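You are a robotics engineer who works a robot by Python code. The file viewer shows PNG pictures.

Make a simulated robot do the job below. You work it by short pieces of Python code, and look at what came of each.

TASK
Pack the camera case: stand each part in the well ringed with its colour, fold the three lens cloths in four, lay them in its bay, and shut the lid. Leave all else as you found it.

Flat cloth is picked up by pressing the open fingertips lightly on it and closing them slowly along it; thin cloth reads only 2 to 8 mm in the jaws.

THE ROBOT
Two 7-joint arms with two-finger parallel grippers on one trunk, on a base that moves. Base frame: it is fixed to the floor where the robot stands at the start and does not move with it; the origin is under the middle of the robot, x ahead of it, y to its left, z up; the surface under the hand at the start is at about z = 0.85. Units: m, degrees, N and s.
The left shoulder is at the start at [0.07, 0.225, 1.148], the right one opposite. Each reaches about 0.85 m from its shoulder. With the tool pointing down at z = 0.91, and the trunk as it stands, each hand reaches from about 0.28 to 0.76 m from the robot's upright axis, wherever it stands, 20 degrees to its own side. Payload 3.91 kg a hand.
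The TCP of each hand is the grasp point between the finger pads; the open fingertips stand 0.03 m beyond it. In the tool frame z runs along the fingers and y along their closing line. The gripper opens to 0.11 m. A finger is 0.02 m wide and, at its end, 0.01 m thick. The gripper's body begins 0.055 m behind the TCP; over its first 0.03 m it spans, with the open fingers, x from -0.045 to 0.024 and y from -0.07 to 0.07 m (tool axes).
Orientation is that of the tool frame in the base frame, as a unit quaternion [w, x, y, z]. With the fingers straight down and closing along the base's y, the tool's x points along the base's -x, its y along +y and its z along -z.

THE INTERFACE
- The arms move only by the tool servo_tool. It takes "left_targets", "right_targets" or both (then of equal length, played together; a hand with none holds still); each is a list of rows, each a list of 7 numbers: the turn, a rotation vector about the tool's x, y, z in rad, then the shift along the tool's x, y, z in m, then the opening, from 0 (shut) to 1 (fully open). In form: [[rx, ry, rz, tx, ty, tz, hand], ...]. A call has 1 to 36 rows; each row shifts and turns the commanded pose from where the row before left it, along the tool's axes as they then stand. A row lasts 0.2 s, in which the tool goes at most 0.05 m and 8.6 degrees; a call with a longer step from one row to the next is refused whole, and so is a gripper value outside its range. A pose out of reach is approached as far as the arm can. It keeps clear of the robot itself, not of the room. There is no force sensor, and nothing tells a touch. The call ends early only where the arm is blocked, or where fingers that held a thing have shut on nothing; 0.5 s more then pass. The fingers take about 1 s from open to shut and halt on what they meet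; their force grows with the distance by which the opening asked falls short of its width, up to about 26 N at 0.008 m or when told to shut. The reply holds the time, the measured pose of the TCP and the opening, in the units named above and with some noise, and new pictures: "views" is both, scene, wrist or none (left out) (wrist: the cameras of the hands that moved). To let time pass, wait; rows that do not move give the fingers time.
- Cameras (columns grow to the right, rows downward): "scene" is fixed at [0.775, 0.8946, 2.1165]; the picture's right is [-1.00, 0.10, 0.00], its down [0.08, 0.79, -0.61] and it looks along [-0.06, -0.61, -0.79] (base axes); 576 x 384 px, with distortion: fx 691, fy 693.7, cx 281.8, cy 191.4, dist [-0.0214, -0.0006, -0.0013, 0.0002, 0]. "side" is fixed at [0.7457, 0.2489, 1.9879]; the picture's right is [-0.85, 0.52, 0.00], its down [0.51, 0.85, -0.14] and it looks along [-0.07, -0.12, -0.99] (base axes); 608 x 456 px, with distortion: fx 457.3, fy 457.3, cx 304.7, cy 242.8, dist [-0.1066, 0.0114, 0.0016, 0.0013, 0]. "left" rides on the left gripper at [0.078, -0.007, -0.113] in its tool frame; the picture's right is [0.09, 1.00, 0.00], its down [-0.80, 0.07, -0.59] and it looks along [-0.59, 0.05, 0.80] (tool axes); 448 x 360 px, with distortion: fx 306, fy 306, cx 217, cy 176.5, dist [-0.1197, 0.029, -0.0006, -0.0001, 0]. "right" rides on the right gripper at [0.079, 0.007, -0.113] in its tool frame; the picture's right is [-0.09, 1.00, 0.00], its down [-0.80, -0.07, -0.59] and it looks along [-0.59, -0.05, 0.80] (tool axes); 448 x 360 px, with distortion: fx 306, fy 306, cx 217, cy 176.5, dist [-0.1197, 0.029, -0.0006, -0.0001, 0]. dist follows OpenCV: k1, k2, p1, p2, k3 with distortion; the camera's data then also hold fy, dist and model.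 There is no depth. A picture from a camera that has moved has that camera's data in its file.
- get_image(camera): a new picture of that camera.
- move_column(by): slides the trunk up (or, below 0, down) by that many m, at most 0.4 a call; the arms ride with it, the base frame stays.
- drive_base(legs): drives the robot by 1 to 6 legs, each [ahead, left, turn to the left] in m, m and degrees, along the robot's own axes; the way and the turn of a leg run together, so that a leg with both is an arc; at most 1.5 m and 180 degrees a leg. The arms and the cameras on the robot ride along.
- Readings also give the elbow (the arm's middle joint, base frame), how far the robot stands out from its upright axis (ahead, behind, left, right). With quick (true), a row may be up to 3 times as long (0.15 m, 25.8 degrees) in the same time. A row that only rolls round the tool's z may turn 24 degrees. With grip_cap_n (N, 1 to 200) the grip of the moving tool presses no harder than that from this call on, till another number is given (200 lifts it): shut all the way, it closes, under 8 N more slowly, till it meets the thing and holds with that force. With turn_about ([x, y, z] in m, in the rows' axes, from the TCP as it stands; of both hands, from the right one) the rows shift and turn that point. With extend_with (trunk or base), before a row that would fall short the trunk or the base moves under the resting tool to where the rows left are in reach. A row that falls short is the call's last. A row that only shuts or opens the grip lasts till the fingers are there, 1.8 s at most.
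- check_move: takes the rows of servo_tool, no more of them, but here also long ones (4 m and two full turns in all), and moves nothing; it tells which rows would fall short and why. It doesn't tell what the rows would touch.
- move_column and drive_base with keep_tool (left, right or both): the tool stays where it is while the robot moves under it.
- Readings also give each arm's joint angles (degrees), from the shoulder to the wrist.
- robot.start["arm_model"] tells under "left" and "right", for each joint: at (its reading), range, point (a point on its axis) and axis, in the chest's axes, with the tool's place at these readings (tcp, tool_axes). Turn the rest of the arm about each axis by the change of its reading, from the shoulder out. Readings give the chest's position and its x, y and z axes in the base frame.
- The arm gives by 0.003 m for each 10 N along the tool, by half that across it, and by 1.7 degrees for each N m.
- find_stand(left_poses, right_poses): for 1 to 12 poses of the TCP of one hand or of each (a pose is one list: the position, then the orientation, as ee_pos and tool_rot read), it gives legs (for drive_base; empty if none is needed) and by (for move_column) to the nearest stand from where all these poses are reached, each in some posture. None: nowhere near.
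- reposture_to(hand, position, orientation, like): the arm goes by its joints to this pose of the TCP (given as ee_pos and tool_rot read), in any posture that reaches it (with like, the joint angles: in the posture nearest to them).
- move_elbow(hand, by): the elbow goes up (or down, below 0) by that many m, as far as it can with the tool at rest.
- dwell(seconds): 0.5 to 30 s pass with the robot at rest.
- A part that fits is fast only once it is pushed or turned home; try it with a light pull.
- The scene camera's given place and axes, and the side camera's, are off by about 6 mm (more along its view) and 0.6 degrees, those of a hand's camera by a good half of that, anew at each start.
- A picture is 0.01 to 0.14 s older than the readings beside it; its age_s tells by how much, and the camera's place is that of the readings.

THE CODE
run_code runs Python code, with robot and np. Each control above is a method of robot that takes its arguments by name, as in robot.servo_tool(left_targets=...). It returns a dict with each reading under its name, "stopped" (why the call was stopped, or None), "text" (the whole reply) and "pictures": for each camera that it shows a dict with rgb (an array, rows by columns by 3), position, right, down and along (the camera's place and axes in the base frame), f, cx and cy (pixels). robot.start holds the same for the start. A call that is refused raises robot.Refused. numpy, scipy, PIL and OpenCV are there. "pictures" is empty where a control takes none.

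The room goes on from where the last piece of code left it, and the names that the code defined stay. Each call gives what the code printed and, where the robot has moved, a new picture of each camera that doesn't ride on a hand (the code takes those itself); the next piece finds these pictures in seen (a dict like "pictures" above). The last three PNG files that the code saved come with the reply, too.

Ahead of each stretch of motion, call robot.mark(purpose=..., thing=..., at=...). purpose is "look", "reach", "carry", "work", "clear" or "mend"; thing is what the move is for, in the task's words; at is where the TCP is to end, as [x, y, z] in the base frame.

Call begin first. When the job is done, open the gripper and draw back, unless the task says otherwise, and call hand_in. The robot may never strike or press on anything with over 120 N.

Request:
begin()

```text
The code runs in /workdir/runs/start0.
t: 0.0
left_ee_pos: [0.4396, 0.4294, 1.1541]
left_tool_rot: [0.0, 0.0, 1.0, 0.0]
left_grip_width: 0.1099
left_joint angles: [-11.2, 146.1, 9.9, 87.4, -83.8, 54.8, 101.8]
left_elbow: [0.138, 0.389, 1.39]
right_ee_pos: [0.3757, -0.0083, 1.2558]
right_tool_rot: [-0.001, 0.0, 1.0, 0.0]
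right_grip_width: 0.1099
right_joint angles: [169.6, -1.5, -126.3, 83.3, -83.9, 82.5, 149.6]
right_elbow: [0.136, -0.201, 1.44]
trunk travel left (down, up): [-0.643, 0.297]
robot x, y, heading: [0.0018, 0.0015, 0.0]
stands out: [0.48, 0.26, 0.5, 0.29]
chest position: [0.0034, 0.002, 1.1476]
chest axes: [[1.0, 0.0, -0.0031], [0.0, 1.0, -0.0017], [0.0031, 0.0017, 1.0]]
at 0 s; pictures: scene, side
```

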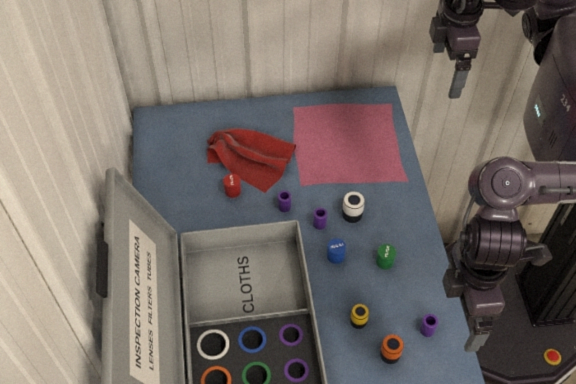

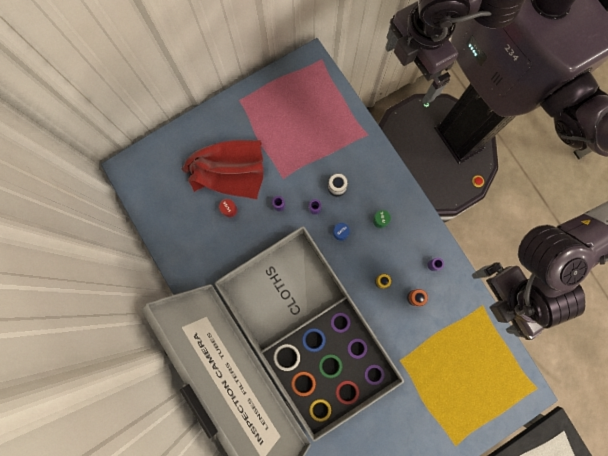

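```python
import cv2, json
from PIL import Image
print(robot.start.keys())
for k,v in robot.start.items():
    if k not in ('pictures','text'): print(k, v)
for c,p in robot.start['pictures'].items():
    print(c,{k:v for k,v in p.items() if k!='rgb'})
def save(p,name,s=2,box=None):
    im=p['rgb'] if isinstance(p,dict) else p
    if box: im=im[box[1]:box[3],box[0]:box[2]]
    im=cv2.resize(np.ascontiguousarray(im),None,fx=s,fy=s,interpolation=cv2.INTER_CUBIC)
    Image.fromarray(im).save(name)
P0=robot.start['pictures']
save(P0['scene'],'scene.png',3); save(P0['side'],'side.png',3)
```

```text
dict_keys(['stopped', 'text', 't', 'left_ee_pos', 'left_tool_rot', 'left_grip_width', 'left_joint angles', 'left_elbow', 'right_ee_pos', 'right_tool_rot', 'right_grip_width', 'right_joint angles', 'right_elbow', 'trunk travel left (down, up)', 'robot x, y, heading', 'stands out', 'chest position', 'chest axes', 'pictures', 'arm_model'])
stopped None
t 0.0
left_ee_pos [0.4396, 0.4294, 1.1541]
left_tool_rot [0.0, 0.0, 1.0, 0.0]
left_grip_width 0.1099
left_joint angles [-11.2, 146.1, 9.9, 87.4, -83.8, 54.8, 101.8]
left_elbow [0.138, 0.389, 1.39]
right_ee_pos [0.3757, -0.0083, 1.2558]
right_tool_rot [-0.001, 0.0, 1.0, 0.0]
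right_grip_width 0.1099
right_joint angles [169.6, -1.5, -126.3, 83.3, -83.9, 82.5, 149.6]
right_elbow [0.136, -0.201, 1.44]
trunk travel left (down, up) [-0.643, 0.297]
robot x, y, heading [0.0018, 0.0015, 0.0]
stands out [0.48, 0.26, 0.5, 0.29]
chest position [0.0034, 0.002, 1.1476]
chest axes [[1.0, 0.0, -0.0031], [0.0, 1.0, -0.0017], [0.0031, 0.0017, 1.0]]
arm_model {'left': {'at': [-11.22, 146.13, 9.93, 87.35, -83.83, 54.81, 101.79], 'range': [[-66.0, 170.0], [-23.0, 147.0], [-147.0, 147.0], [2.0, 144.0], [-84.0, 84.0], [-115.0, 115.0], [-172.0, 172.0]], 'point': [[0.0665, 0.153, 0.0007], [0.0665, 0.223, 0.0008], [0.0808, 0.273, 0.0742], [0.1339, 0.3869, 0.2437], [0.4188, 0.3647, 0.2438], [0.4315, 0.4248, 0.2009], [0.4318, 0.425, 0.1459]], 'axis': [[0.0, -1.0, -0.0017], [0.9815, 0.0003, -0.1916], [-0.1591, -0.5559, -0.8159], [0.0641, 0.8189, -0.5704], [-0.1134, -0.5619, -0.8194], [-0.9788, 0.2046, -0.0048], [-0.0055, -0.0027, 1.0]], 'slides': [False, False, False, False, False, False, False], 'tcp': [0.4326, 0.4254, 0.0109], 'tool_axes': [[-1.0, 0.0003, -0.0055], [0.0003, 1.0, 0.0027], [0.0055, 0.0027, -1.0]]}, 'right': {'at': [169.64, -1.53, -126.27, 83.25, -83.87, 82.49, 149.56], 'range': [[-66.0, 170.0], [-23.0, 147.0], [-147.0, 147.0], [2.0, 144.0], [-84.0, 84.0], [-115.0, 115.0], [-172.0, 172.0]], 'point': [[0.0665, -0.157, 0.0001], [0.0665, -0.227, 0.0], [0.0824, -0.2247, 0.0886], [0.1311, -0.2034, 0.2927], [0.3029, 0.0243, 0.3102], [0.3671, -0.0134, 0.3006], [0.3673, -0.0132, 0.2456]], 'axis': [[0.0, -1.0, -0.0017], [0.9842, 0.0003, -0.1769], [0.1768, 0.0251, 0.9839], [-0.7964, 0.5911, 0.1281], [0.1077, -0.0698, 0.9917], [0.5067, 0.8621, 0.0057], [0.005, 0.0037, -1.0]], 'slides': [False, False, False, False, False, False, False], 'tcp': [0.368, -0.0127, 0.1106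], 'tool_axes': [[-1.0, 0.0001, -0.005], [0.0001, 1.0, 0.0037], [0.005, 0.0037, -1.0]]}}
scene {'position': array([0.775 , 0.8946, 2.1165]), 'right': array([-0.9952,  0.0974,  0.    ]), 'down': array([ 0.0772,  0.7888, -0.6097]), 'along': array([-0.0594, -0.6068, -0.7926]), 'f': 691.0, 'cx': 281.8, 'cy': 191.4, 'fy': 693.7, 'dist': array([-0.0214, -0.0006, -0.0013,  0.0002,  0.    ]), 'model': 'radial', 'age_s': 0.104}
right {'position': array([ 0.2969, -0.0014,  1.3689]), 'right': array([ 8.770e-02,  9.961e-01, -7.000e-04]), 'down': array([ 0.8027, -0.0702,  0.5922]), 'along': array([ 0.5898, -0.0525, -0.8059]), 'f': 306.0, 'cx': 217.0, 'cy': 176.5, 'fy': 306.0, 'dist': array([-1.197e-01,  2.900e-02, -6.000e-04, -1.000e-04,  0.000e+00]), 'model': 'radial', 'age_s': 0.113}
left {'position': array([0.3609, 0.4225, 1.2675]), 'right': array([-0.0882,  0.9962, -0.0011]), 'down': array([0.8024, 0.0716, 0.5925]), 'along': array([ 0.5903,  0.0513, -0.8056]), 'f': 306.0, 'cx': 217.0, 'cy': 176.5, 'fy': 306.0, 'dist': array([-1.197e-01,  2.900e-02, -6.000e-04, -1.000e-04,  0.000e+00]), 'model': 'radial', 'age_s': 0.102}
side {'position': array([0.7457, 0.2489, 1.9879]), 'right': array([-0.8544,  0.5197,  0.    ]), 'down': array([ 0.5147,  0.8462, -0.1382]), 'along': array([-0.0718, -0.1181, -0.9904]), 'f': 457.3, 'cx': 304.7, 'cy': 242.8, 'fy': 457.3, 'dist': array([-0.1066,  0.0114,  0.0016,  0.0013,  0.    ]), 'model': 'radial', 'age_s': 0.103}
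at 0 s; pictures: scene.png, side.png
```

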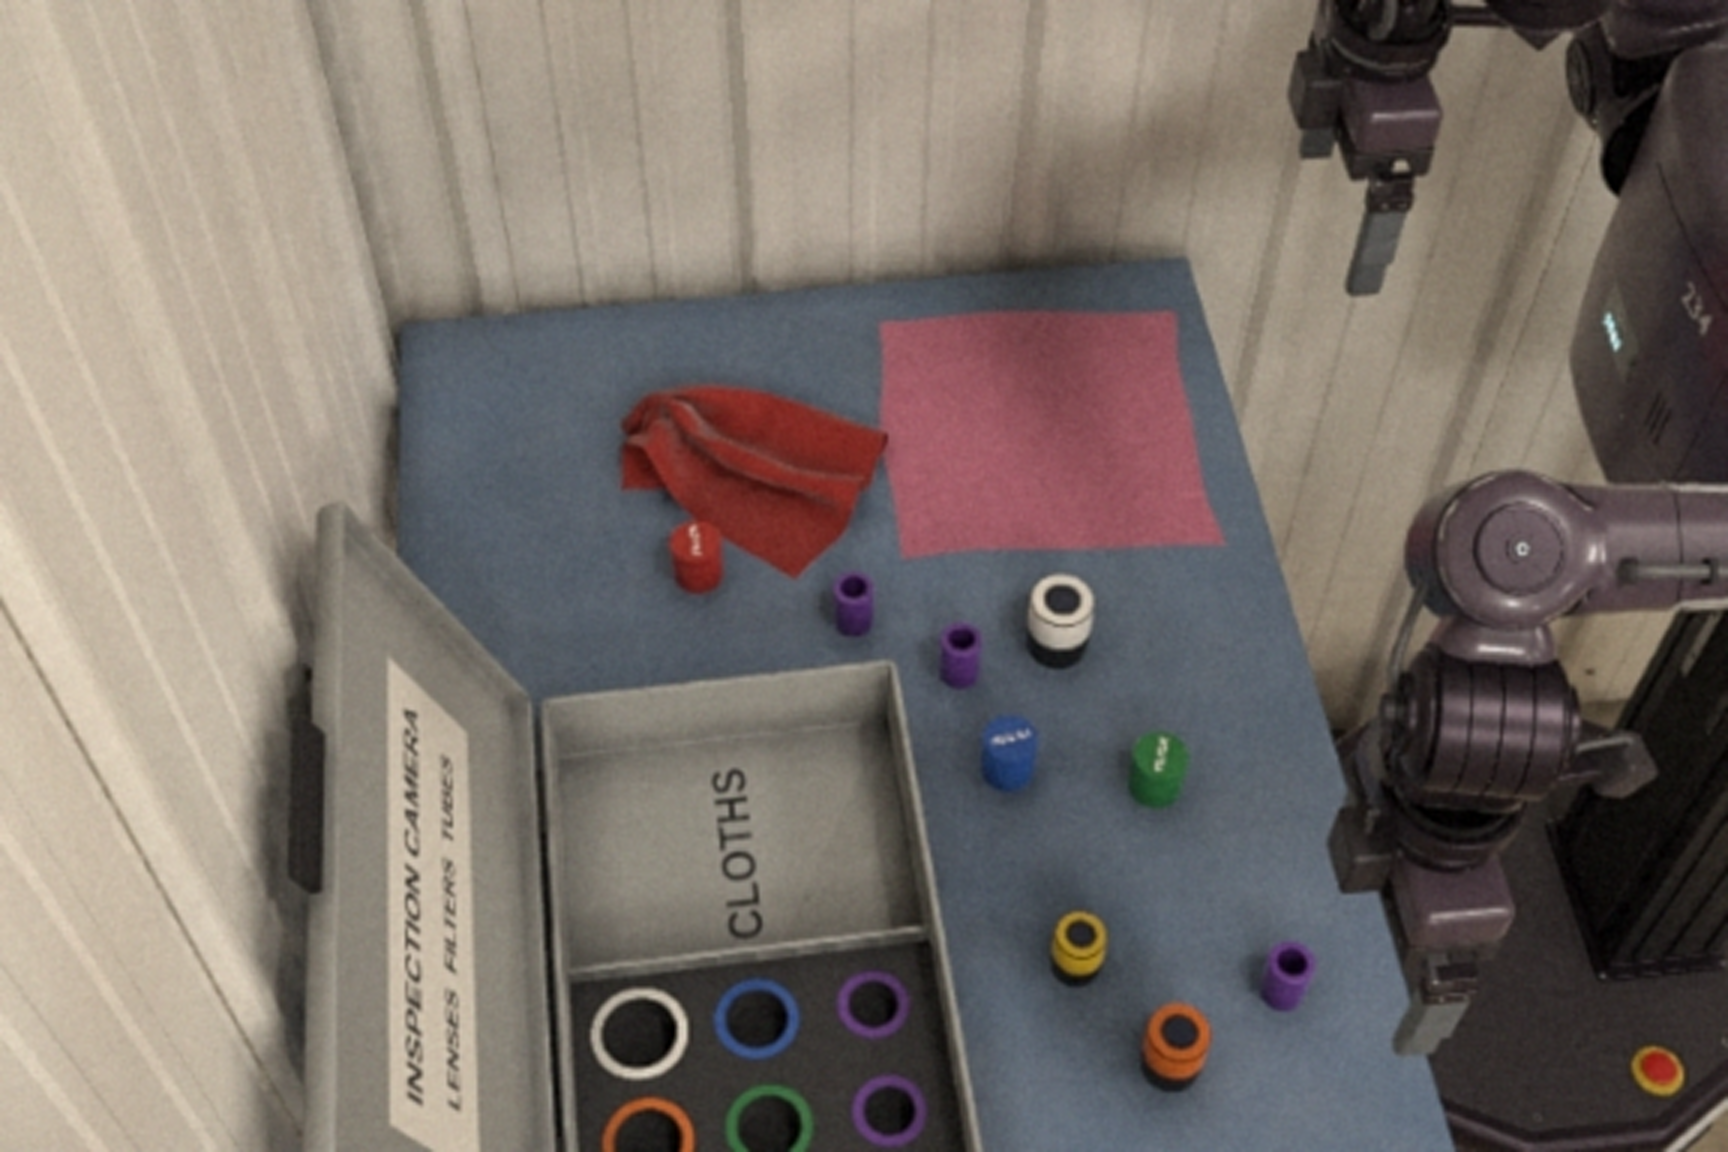

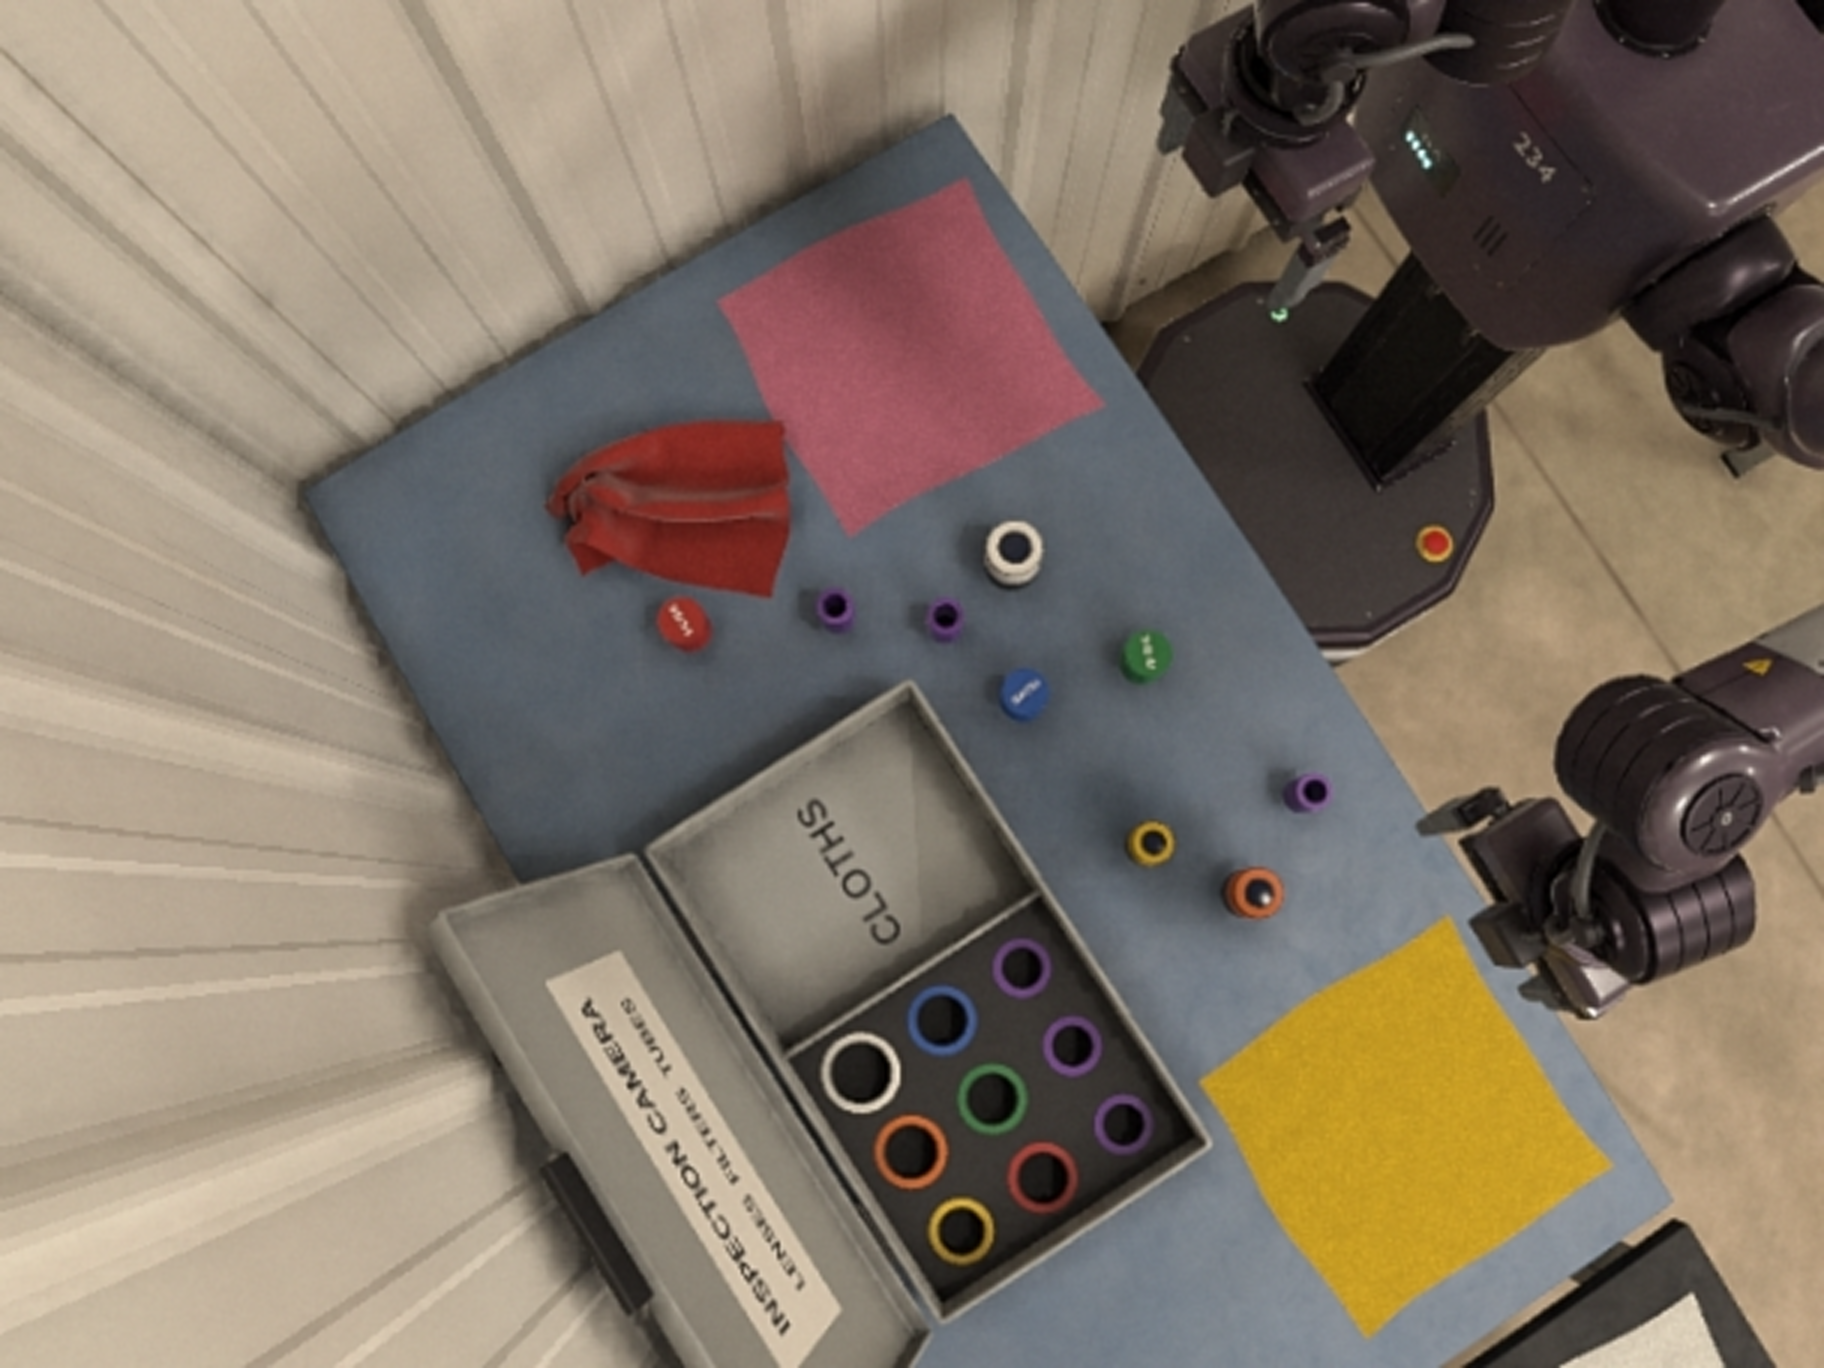

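```python
def grab(cam,n=1):
    ps=[robot.get_image(camera=cam)['pictures'][cam] for i in range(n)]
    p=dict(ps[-1]); p['rgb']=np.mean([q['rgb'].astype(float) for q in ps],0).round().astype(np.uint8)
    return p
A={c:grab(c,4) for c in ['scene','side','left','right']}
save(A['left'],'left.png',3); save(A['right'],'right.png',3)
r=robot.get_image(camera='left'); print(r['text'])
```

```text
taken
at 0 s; pictures: left.png, right.png
```

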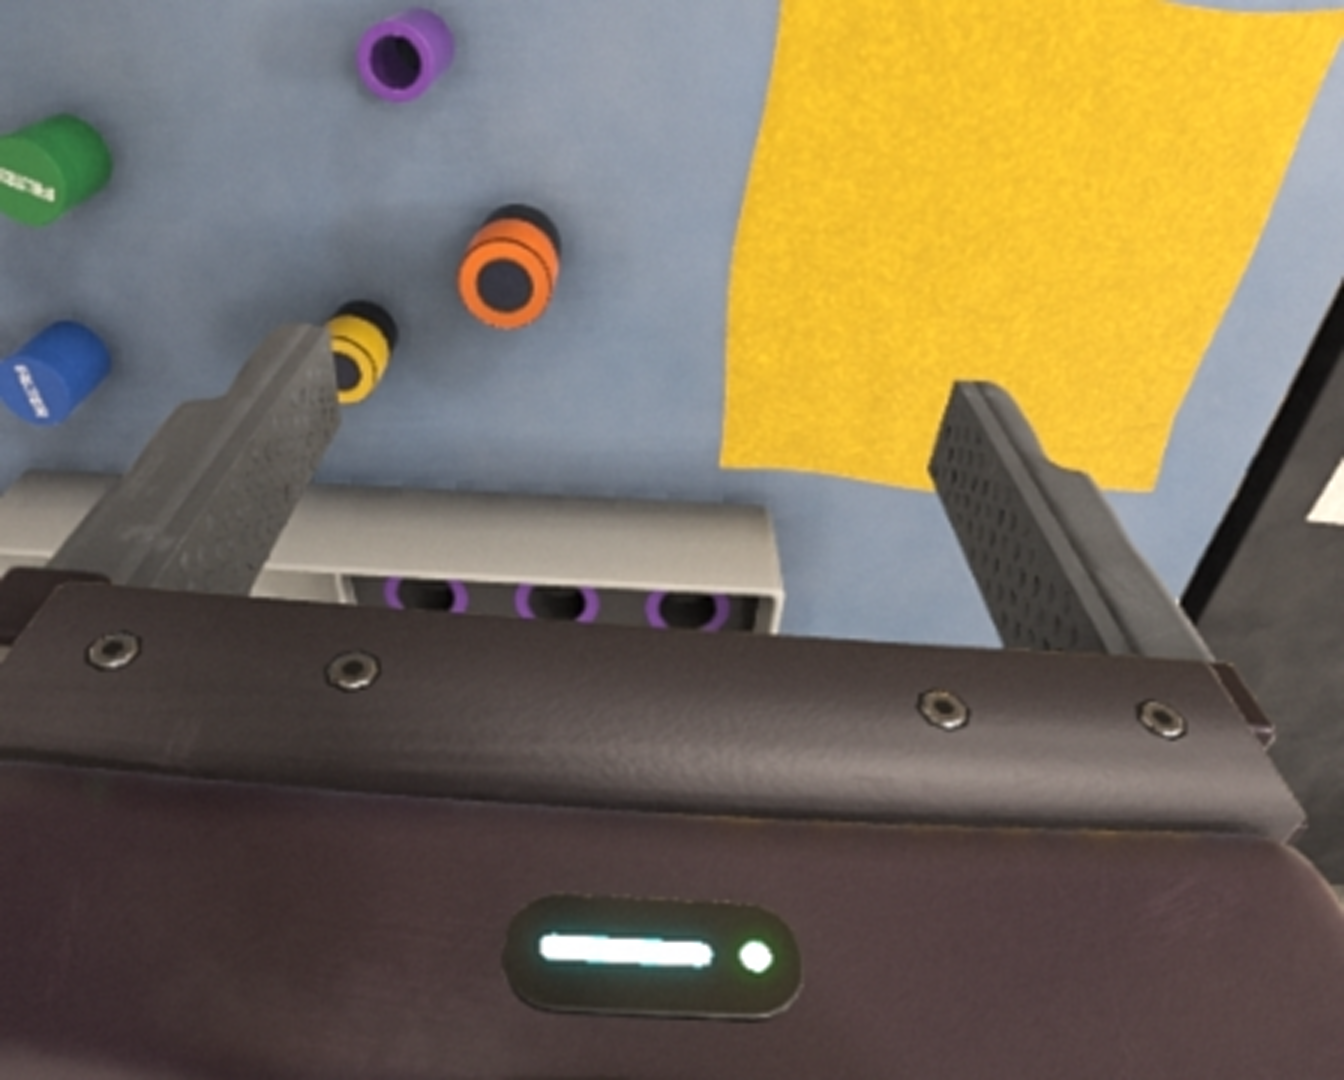

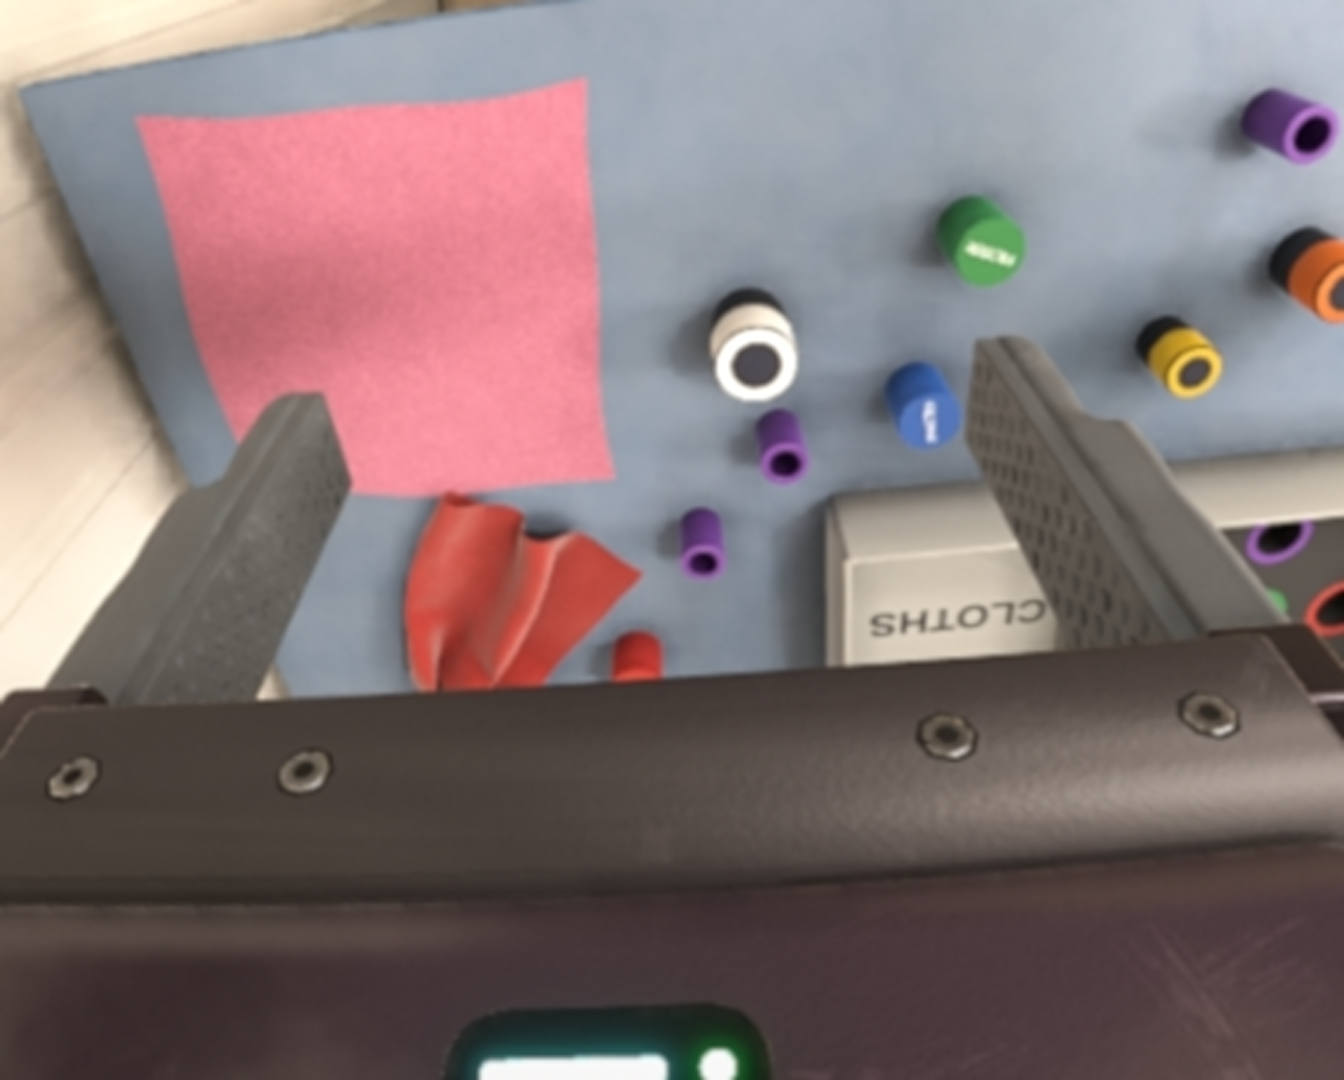

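```python
from scipy.spatial.transform import Rotation as Rot
from scipy.optimize import least_squares
def camR(p):
    M=np.array([p['right'],p['down'],p['along']],float)
    U,_,Vt=np.linalg.svd(M); return U@Vt
def proj(p,X):
    X=np.atleast_2d(np.array(X,float)); c=(X-p['position'])@camR(p).T
    x=c[:,0]/c[:,2]; y=c[:,1]/c[:,2]; k1,k2,p1,p2,k3=p['dist']; r2=x*x+y*y
    d=1+k1*r2+k2*r2**2+k3*r2**3
    xd=x*d+2*p1*x*y+p2*(r2+2*x*x); yd=y*d+p1*(r2+2*y*y)+2*p2*x*y
    return np.c_[p['f']*xd+p['cx'],p['fy']*yd+p['cy']]
def ray(p,uv):
    uv=np.atleast_2d(np.array(uv,float))
    K=np.array([[p['f'],0,p['cx']],[0,p['fy'],p['cy']],[0,0,1]])
    n=cv2.undistortPointsIter(uv.reshape(-1,1,2),K,np.array(p['dist'],float),None,None,(3,50,1e-9)).reshape(-1,2)
    d=np.c_[n,np.ones(len(n))]@camR(p); return d/np.linalg.norm(d,axis=1)[:,None]
def onz(p,uv,z):
    d=ray(p,uv); t=(z-p['position'][2])/d[:,2]; return p['position']+d*t[:,None]
def adj(p,x):
    q=dict(p); R=camR(p)@Rot.from_rotvec(x[3:6]).as_matrix().T
    q['position']=p['position']+x[:3]; q['right'],q['down'],q['along']=R; return q
def u3(u,s=3): return (np.array(u,float)+0.5)/s-0.5
obs={'scene':dict(pA=(1175,313),pB=(1224,543),pC=(902,557),pD=(881,323),t1=(1187,259),t2=(402,324),white=(1061,598),p1=(854,586),p2=(961,637),p3=(1292,960),red=(696,540),blue=(1011,737),green=(1161,753),yellow=(1080,933),orange=(1179,1030),Wwhite=(640,1034),Wblue=(757,1019),Wa=(873,1005),Worange=(648,1142),Wgreen=(769,1126),Wb=(889,1111),cFR=(893,661),cBR=(542,701),rC=(796,577),rB=(887,434),rD=(622,490)),
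'side':dict(pA=(967,180),pB=(1103,405),pC=(851,536),pD=(720,301),t1=(952,115),t2=(302,487),t3=(1672,1200),yA=(1449,917),yB=(1613,1165),yC=(1369,1338),yD=(1200,1082),white=(1014,546),p1=(835,607),p2=(946,617),p3=(1313,791),red=(682,621),blue=(1025,692),green=(1149,653),yellow=(1153,843),orange=(1258,892),Wwhite=(861,1073),Wblue=(942,1020),Wa=(1021,968),Worange=(911,1153),Wgreen=(992,1099),Wb=(1072,1046),Wyellow=(961,1231),Wred=(1042,1177),Wc=(1123,1124),cFR=(911,680),cBR=(645,852),cFL=(1212,1142),cBL=(943,1320),rC=(772,597),rB=(783,423),rD=(583,576)),
'right':dict(pA=(137,117),pB=(586,78),pC=(615,479),t1=(20,89),white=(756,364),p2=(785,463),p1=(703,562),green=(989,253),blue=(930,420),yellow=(1195,371),p3=(1311,135),cFR=(847,560),rC=(642,574),rB=(445,492)),
'left':dict(p3=(394,62),orange=(504,284),yellow=(345,373),green=(25,184),blue=(33,390),yD=(721,467),yC=(1152,491),cFL=(783,590))}
names=sorted({n for o in obs.values() for n in o}); cams=list(obs)
flat=['pA','pB','pC','pD','yA','yB','yC','yD','t1','t2','t3','rC']
X0={n:onz(A['side'],u3(obs['side'][n]),0.87)[0] for n in names}
def unpack(x):
    C={c:adj(A[c],x[6*i:6*i+6]) for i,c in enumerate(cams)}
    Pn={n:x[27+3*i:30+3*i] for i,n in enumerate(names)}; return C,Pn
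def res(x):
    C,Pn=unpack(x); r=[]
    for i,c in enumerate(cams):
        ns=list(obs[c]); r+=list(((proj(C[c],[Pn[n] for n in ns])-u3([obs[c][n] for n in ns]))/0.4).ravel())
        s=1 if c in('scene','side') else 0.55
        r+=list(x[6*i:6*i+3]/(0.005*s))+list(x[6*i+3:6*i+6]/(np.radians(0.45)*s))
    for n in names:
        if n in flat: r.append((Pn[n][2]-x[24])/0.001)
        elif n[0]=='W': r.append((Pn[n][2]-x[25])/0.0003)
        elif n[0]=='c': r.append((Pn[n][2]-x[26])/0.0003)
    return np.array(r)
x0=np.r_[np.zeros(24),0.85,0.89,0.92,np.concatenate([X0[n] for n in names])]
s=least_squares(res,x0,loss='soft_l1'); C,Pn=unpack(s.x)
np.set_printoptions(precision=4,suppress=True,linewidth=150)
print(s.cost,s.x[24:27]); 
for i,c in enumerate(cams): print(c,s.x[6*i:6*i+3],np.degrees(s.x[6*i+3:6*i+6]))
for n in names: print(n,Pn[n],[np.round(proj(C[c],Pn[n])[0]-u3(obs[c][n]),1) for c in cams if n in obs[c]])
```

```text
25.386557190758403 [0.8554 0.8849 0.9261]
scene [0.0006 0.0078 0.0006] [ 0.5677  0.0127 -0.3998]
side [ 0.0014  0.001  -0.0046] [-0.0599 -0.1028  0.2038]
right [ 0.0009  0.     -0.0019] [-0.0346 -0.2136 -0.0677]
left [-0.0017 -0.002   0.0052] [-0.1324  0.0447 -0.0423]
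Wa [0.6964 0.3244 0.8849] [array([-0.1, -0.1]), array([0.2, 0.1])]
Wb [0.6942 0.3969 0.8849] [array([ 0., -0.]), array([-0.,  0.])]
Wblue [0.7713 0.3265 0.8849] [array([ 0., -0.]), array([-0.,  0.])]
Wc [0.6918 0.4692 0.8849] [array([0., 0.])]
Wgreen [0.7696 0.399  0.885 ] [array([0. , 0.1]), array([-0.1, -0.1])]
Worange [0.8451 0.4017 0.885 ] [array([-0.1,  0.1]), array([ 0. , -0.2])]
Wred [0.7675 0.4709 0.8849] [array([0., 0.])]
Wwhite [0.8468 0.329  0.8849] [array([-0.1, -0.1]), array([ 0.2, -0. ])]
Wyellow [0.8431 0.4735 0.8849] [array([0., 0.])]
blue [0.5785 0.1384 0.8957] [array([-0. , -0.2]), array([ 0.3, -0.2]), array([-0.1, -0.1]), array([0.3, 0.3])]
cBL [0.8852 0.5143 0.9261] [array([0., 0.])]
cBR [0.9005 0.096  0.9262] [array([-0.2,  0.2]), array([ 0.1, -0.2])]
cFL [0.6432 0.5088 0.9261] [array([0.3, 0.3]), array([-0.2,  0. ])]
cFR [0.6558 0.0871 0.9261] [array([ 0. , -0.1]), array([-0.2, -0. ]), array([ 0.2, -0.1])]
green [0.4777 0.1631 0.8956] [array([-0.3,  0.2]), array([-0.5,  0.3]), array([ 0.3, -0.1]), array([-0.4, -0.2])]
orange [0.507  0.3697 0.9024] [array([ 0. , -0.2]), array([-0.1,  0. ]), array([ 0.1, -0. ])]
p1 [ 0.6738 -0.0017  0.8962] [array([-0.1,  0.2]), array([ 0. , -0.5]), array([0.1, 0.1])]
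p2 [0.6015 0.0522 0.8964] [array([0.1, 0.3]), array([-0.1, -0.4]), array([0.1, 0.1])]
p3 [0.4229 0.3265 0.8967] [array([ 0.1, -0.4]), array([ 0.4, -0. ]), array([-0.2, -0.1]), array([0.3, 0.2])]
pA [ 0.3711 -0.2892  0.8555] [array([-0.2, -0.2]), array([-0.2, -0.2]), array([ 0.3, -0.3])]
pB [ 0.3814 -0.044   0.8552] [array([ 0.1, -0. ]), array([0.4, 0.2]), array([-0.2,  0.2])]
pC [ 0.63   -0.0562  0.8555] [array([ 0.2, -0.1]), array([-0.4,  0.2]), array([ 0. , -0.1])]
pD [ 0.6183 -0.3019  0.8555] [array([0.1, 0.2]), array([-0.1, -0.1])]
rB [ 0.628  -0.1716  0.8609] [array([0.3, 1.3]), array([0. , 0.1]), array([-0.5,  0.5])]
rC [ 0.7131 -0.0457  0.8553] [array([ 0. , -0.1]), array([-0.2, -0.1]), array([ 0.2, -0.1])]
rD [ 0.8418 -0.1456  0.8541] [array([-0., -0.]), array([ 0., -0.])]
red [ 0.7866 -0.0544  0.8993] [array([-0.1,  0. ]), array([ 0.1, -0. ])]
t1 [ 0.3479 -0.3512  0.8553] [array([-0.2, -0.1]), array([0.2, 0.1]), array([-0., -0.])]
t2 [ 1.018  -0.3465  0.855 ] [array([ 0.2, -0.9]), array([-0. ,  0.7])]
t3 [0.3355 0.7722 0.8554] [array([ 0., -0.])]
white [0.5266 0.0347 0.9106] [array([ 0.2, -0. ]), array([0. , 0.3]), array([-0.2,  0.1])]
yA [0.3706 0.4762 0.8554] [array([0., 0.])]
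yB [0.3631 0.7202 0.8554] [array([ 0., -0.])]
yC [0.6113 0.7249 0.8556] [array([-0.3, -0.1]), array([ 0.2, -0.1])]
yD [0.6192 0.4793 0.8553] [array([-0. , -0.1]), array([0.1, 0.1])]
yellow [0.5569 0.295  0.8977] [array([0.1, 0.4]), array([0. , 0.4]), array([-0. ,  0.3]), array([-0.5, -0.2])]
at 0 s; pictures: none, as the robot has not moved
```

```python
def tri(pairs):
    Aa=np.zeros((3,3)); b=np.zeros(3)
    for p,uv in pairs:
        d=ray(p,uv)[0]; M=np.eye(3)-np.outer(d,d); Aa+=M; b+=M@p['position']
    X=np.linalg.solve(Aa,b); return X,[np.round(proj(p,X)[0]-uv,1) for p,uv in pairs]
for n,a,b in [('estop',(1659,1071),(1434,543)),('led',(1612,332),(1418,150)),('grille',(1659,417),(1489,236)),('lidcorner',(330,508),(436,920)),('handleR',(305,720),(555,1160)),('handleL',(305,888),(635,1312)),('colFL',(1600,975),(1380,487)),('label1',(388,657),(547,984)),('label2',(467,733),(620,951)),('lidhinge',(527,693),(637,857)),('divF',(925,932),(1040,897)),('divB',(570,975),(787,1052)),('C',(745,925),(887,930))]:
    print(n,*tri([(C['scene'],u3(a)),(C['side'],u3(b))]))
def ortho(p,z,x0,x1,y0,y1,res=0.001,grid=0.05):
    xs=np.arange(x1,x0,-res); ys=np.arange(y1,y0,-res)
    Y,X=np.meshgrid(ys,xs); Pw=np.c_[X.ravel(),Y.ravel(),np.full(X.size,z)]
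    uv=proj(p,Pw).reshape(X.shape+(2,)).astype(np.float32)
    c=(Pw-p['position'])@camR(p).T; bad=((c[:,2]<=0)|(np.hypot(c[:,0],c[:,1])/np.abs(c[:,2])>1.3)).reshape(X.shape); uv[bad]=-10
    im=cv2.remap(p['rgb'],uv[...,0],uv[...,1],cv2.INTER_CUBIC)
    if grid:
        ov=im.copy()
        for gx in np.arange(np.ceil(x0/grid)*grid,x1,grid):
            r=int(round((x1-gx)/res)); cv2.line(ov,(0,r),(im.shape[1],r),(255,255,255),1); cv2.putText(im,'%.2f'%gx,(2,r-2),0,0.4,(0,255,255),1); cv2.putText(ov,'%.2f'%gx,(2,r-2),0,0.4,(0,255,255),1)
        for gy in np.arange(np.ceil(y0/grid)*grid,y1,grid):
            r=int(round((y1-gy)/res)); cv2.line(ov,(r,0),(r,im.shape[0]),(255,255,255),1); cv2.putText(im,'%.2f'%gy,(r+2,12),0,0.4,(0,255,255),1); cv2.putText(ov,'%.2f'%gy,(r+2,12),0,0.4,(0,255,255),1)
        im=cv2.addWeighted(im,0.75,ov,0.25,0)
    return im
Image.fromarray(ortho(C['side'],0.855,0.25,1.1,-0.45,0.85,0.0008)).save('o.png')
save(A['right'],'r.png',8,(60,0,260,50))
```

```text
estop [-0.0797  0.1828  0.2699] [array([ 0.4, -0.1]), array([-0.2,  0.2])]
led [ 0.1372 -0.0407  1.0658] [array([ 0.1, -0. ]), array([-0.1,  0. ])]
grille [0.1355 0.0444 1.0723] [array([-0.1,  0.1]), array([ 0.1, -0.1])]
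lidcorner [0.9995 0.0992 1.1539] [array([0.3, 0.1]), array([-0.3,  0.1])]
handleR [1.0023 0.2602 1.1698] [array([0.7, 0.1]), array([-0.6,  0.3])]
handleL [1.0026 0.3599 1.1649] [array([-2.1, -0.3]), array([ 1.7, -0.8])]
colFL [-0.0524  0.0847  0.2822] [array([ 1.1, -0.4]), array([-0.7,  0.5])]
label1 [0.9763 0.1608 1.0838] [array([-0.1, -0. ]), array([ 0.1, -0. ])]
label2 [0.9425 0.1582 0.9894] [array([-0.2, -0. ]), array([ 0.1, -0.1])]
lidhinge [0.9072 0.0987 0.9414] [array([0.7, 0. ]), array([-0.6,  0.3])]
divF [0.6566 0.2838 0.8995] [array([ 0.5, -0.1]), array([-0.4,  0.2])]
divB [0.8891 0.2848 0.8877] [array([0.3, 0. ]), array([-0.2,  0.1])]
C [0.7733 0.2434 0.8551] [array([ 0.3, -0. ]), array([-0.2,  0.1])]
at 0 s; pictures: o.png, r.png
```

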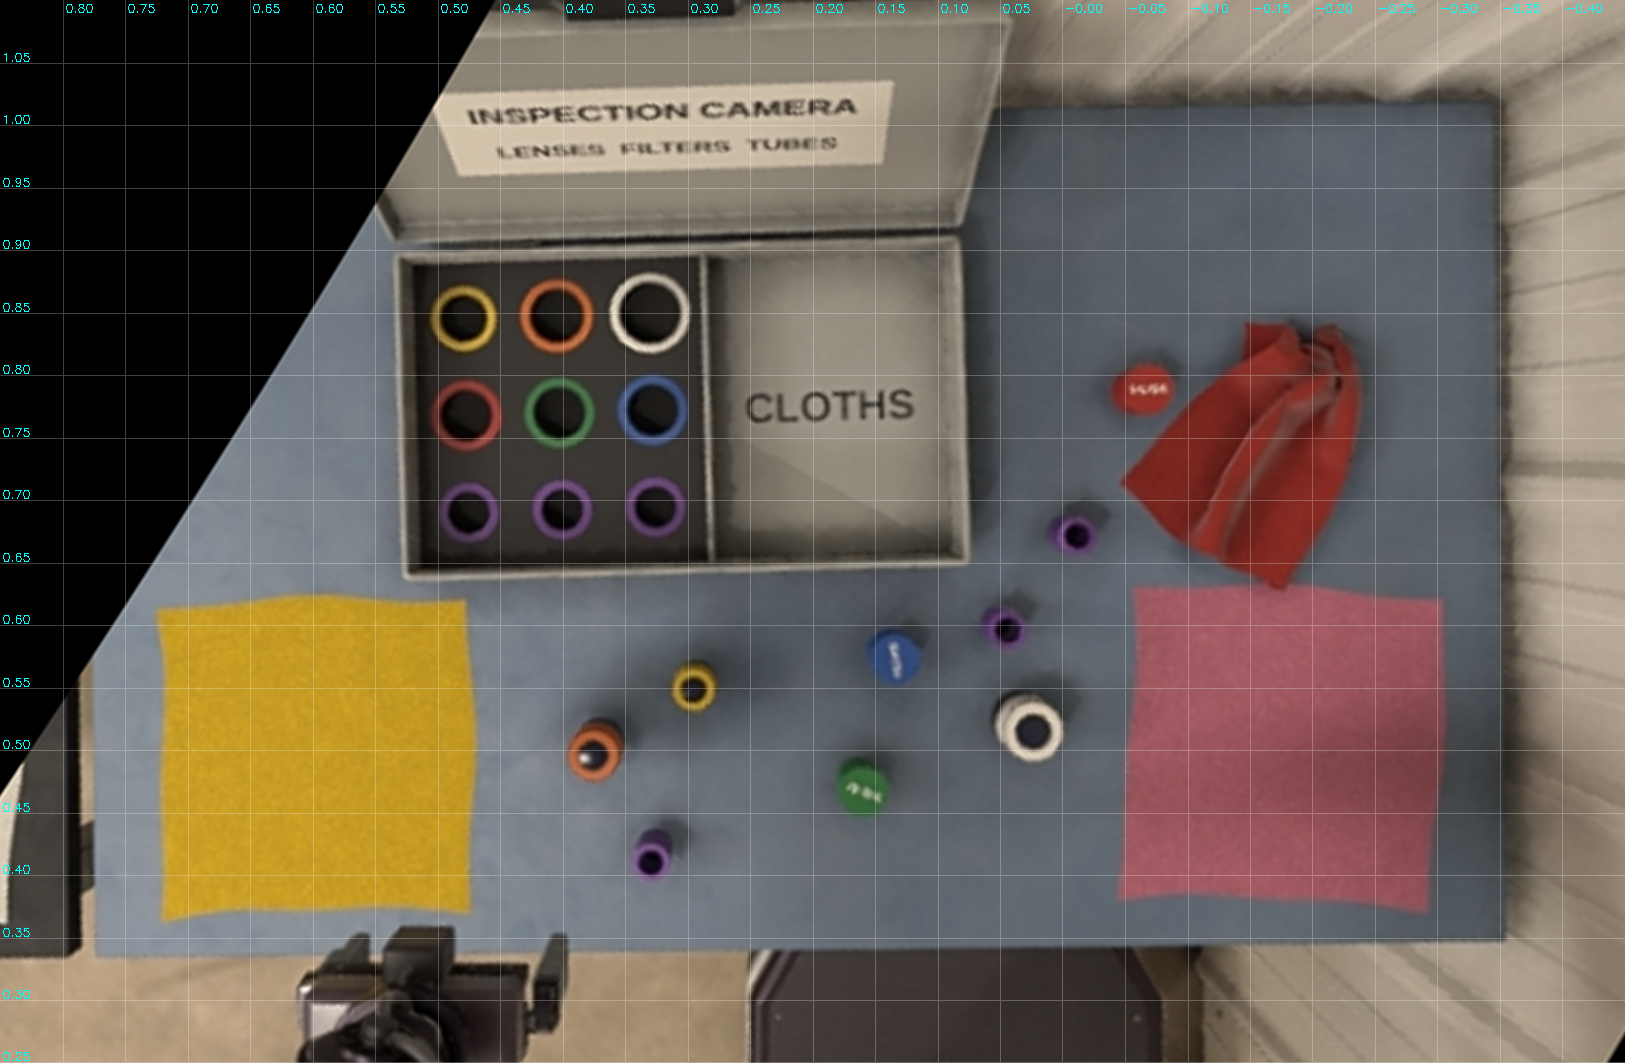

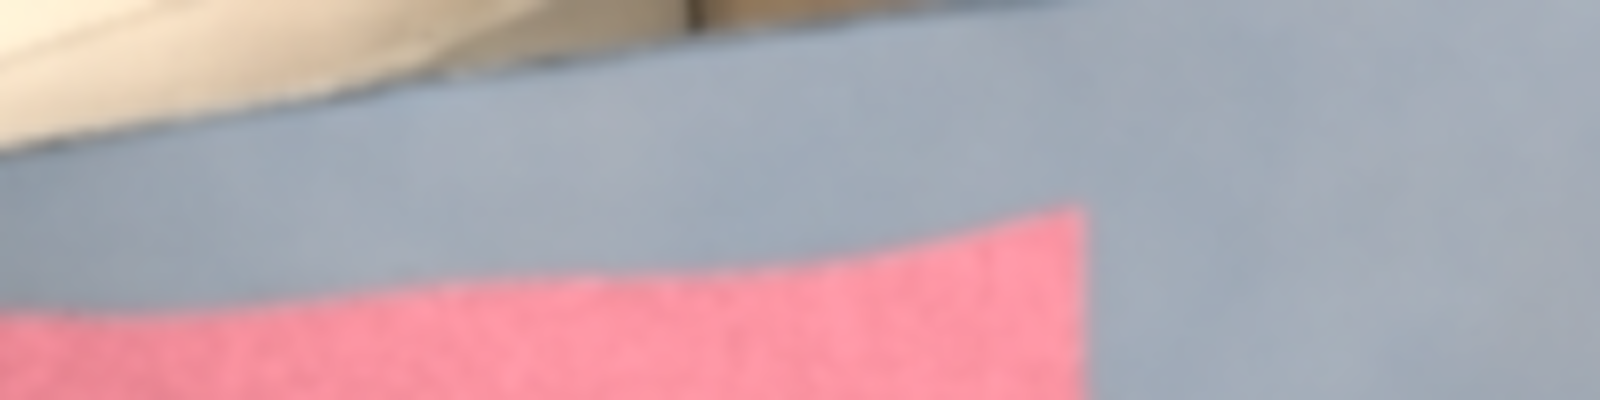

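```python
im=np.hstack([ortho(C['side'],0.27,-0.4,0.5,-0.5,0.4,0.0012,0.1),ortho(C['right'],0.0,-0.4,0.5,-0.5,0.4,0.0012,0.1)])
Image.fromarray(im).save('o.png')
for u in [(140,1),(150,1),(160,1),(170,0),(180,0),(190,0)]:
    print(u,[onz(C['right'],u,z)[0] for z in (0,0.27,0.8)])
save(A['side'],'r.png',8,(490,360,608,456))
down=[0,0,1,0]
def L(n,z): return [float(Pn[n][0]),float(Pn[n][1]),z]+down
print(robot.find_stand(left_poses=[L(n,0.92) for n in ['Wyellow','Wwhite','Wc','red','p3','green','white','p1']]))
print(robot.find_stand(left_poses=[L(n,0.92) for n in ['Wyellow','Wwhite','Wc','p3','orange','yellow']],right_poses=[L(n,0.92) for n in ['Wred','Wwhite','Wgreen','red','green','white']]))
```

```text
(140, 1) [array([ 0.4022, -0.3237,  0.    ]), array([ 0.3816, -0.26  ,  0.27  ]), array([ 0.3411, -0.1351,  0.8   ])]
(150, 1) [array([ 0.4069, -0.2833,  0.    ]), array([ 0.3854, -0.2276,  0.27  ]), array([ 0.3431, -0.1183,  0.8   ])]
(160, 1) [array([ 0.4115, -0.243 ,  0.    ]), array([ 0.389 , -0.1953,  0.27  ]), array([ 0.345 , -0.1016,  0.8   ])]
(170, 0) [array([ 0.4122, -0.2022,  0.    ]), array([ 0.3896, -0.1625,  0.27  ]), array([ 0.3452, -0.0847,  0.8   ])]
(180, 0) [array([ 0.4164, -0.1622,  0.    ]), array([ 0.393 , -0.1304,  0.27  ]), array([ 0.347 , -0.0681,  0.8   ])]
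(190, 0) [array([ 0.4204, -0.1222,  0.    ]), array([ 0.3962, -0.0984,  0.27  ]), array([ 0.3487, -0.0515,  0.8   ])]
{'stopped': None, 'text': 'legs: [[0.375, 0.0, 0.0]]\nby: 0.2', 'legs': [[0.375, 0.0, 0.0]], 'by': 0.2, 'pictures': {}}
{'stopped': None, 'text': 'legs: [[0.3, 0.375, 0.0]]\nby: 0.2', 'legs': [[0.3, 0.375, 0.0]], 'by': 0.2, 'pictures': {}}
at 0 s; pictures: scene, side, o.png, r.png
```

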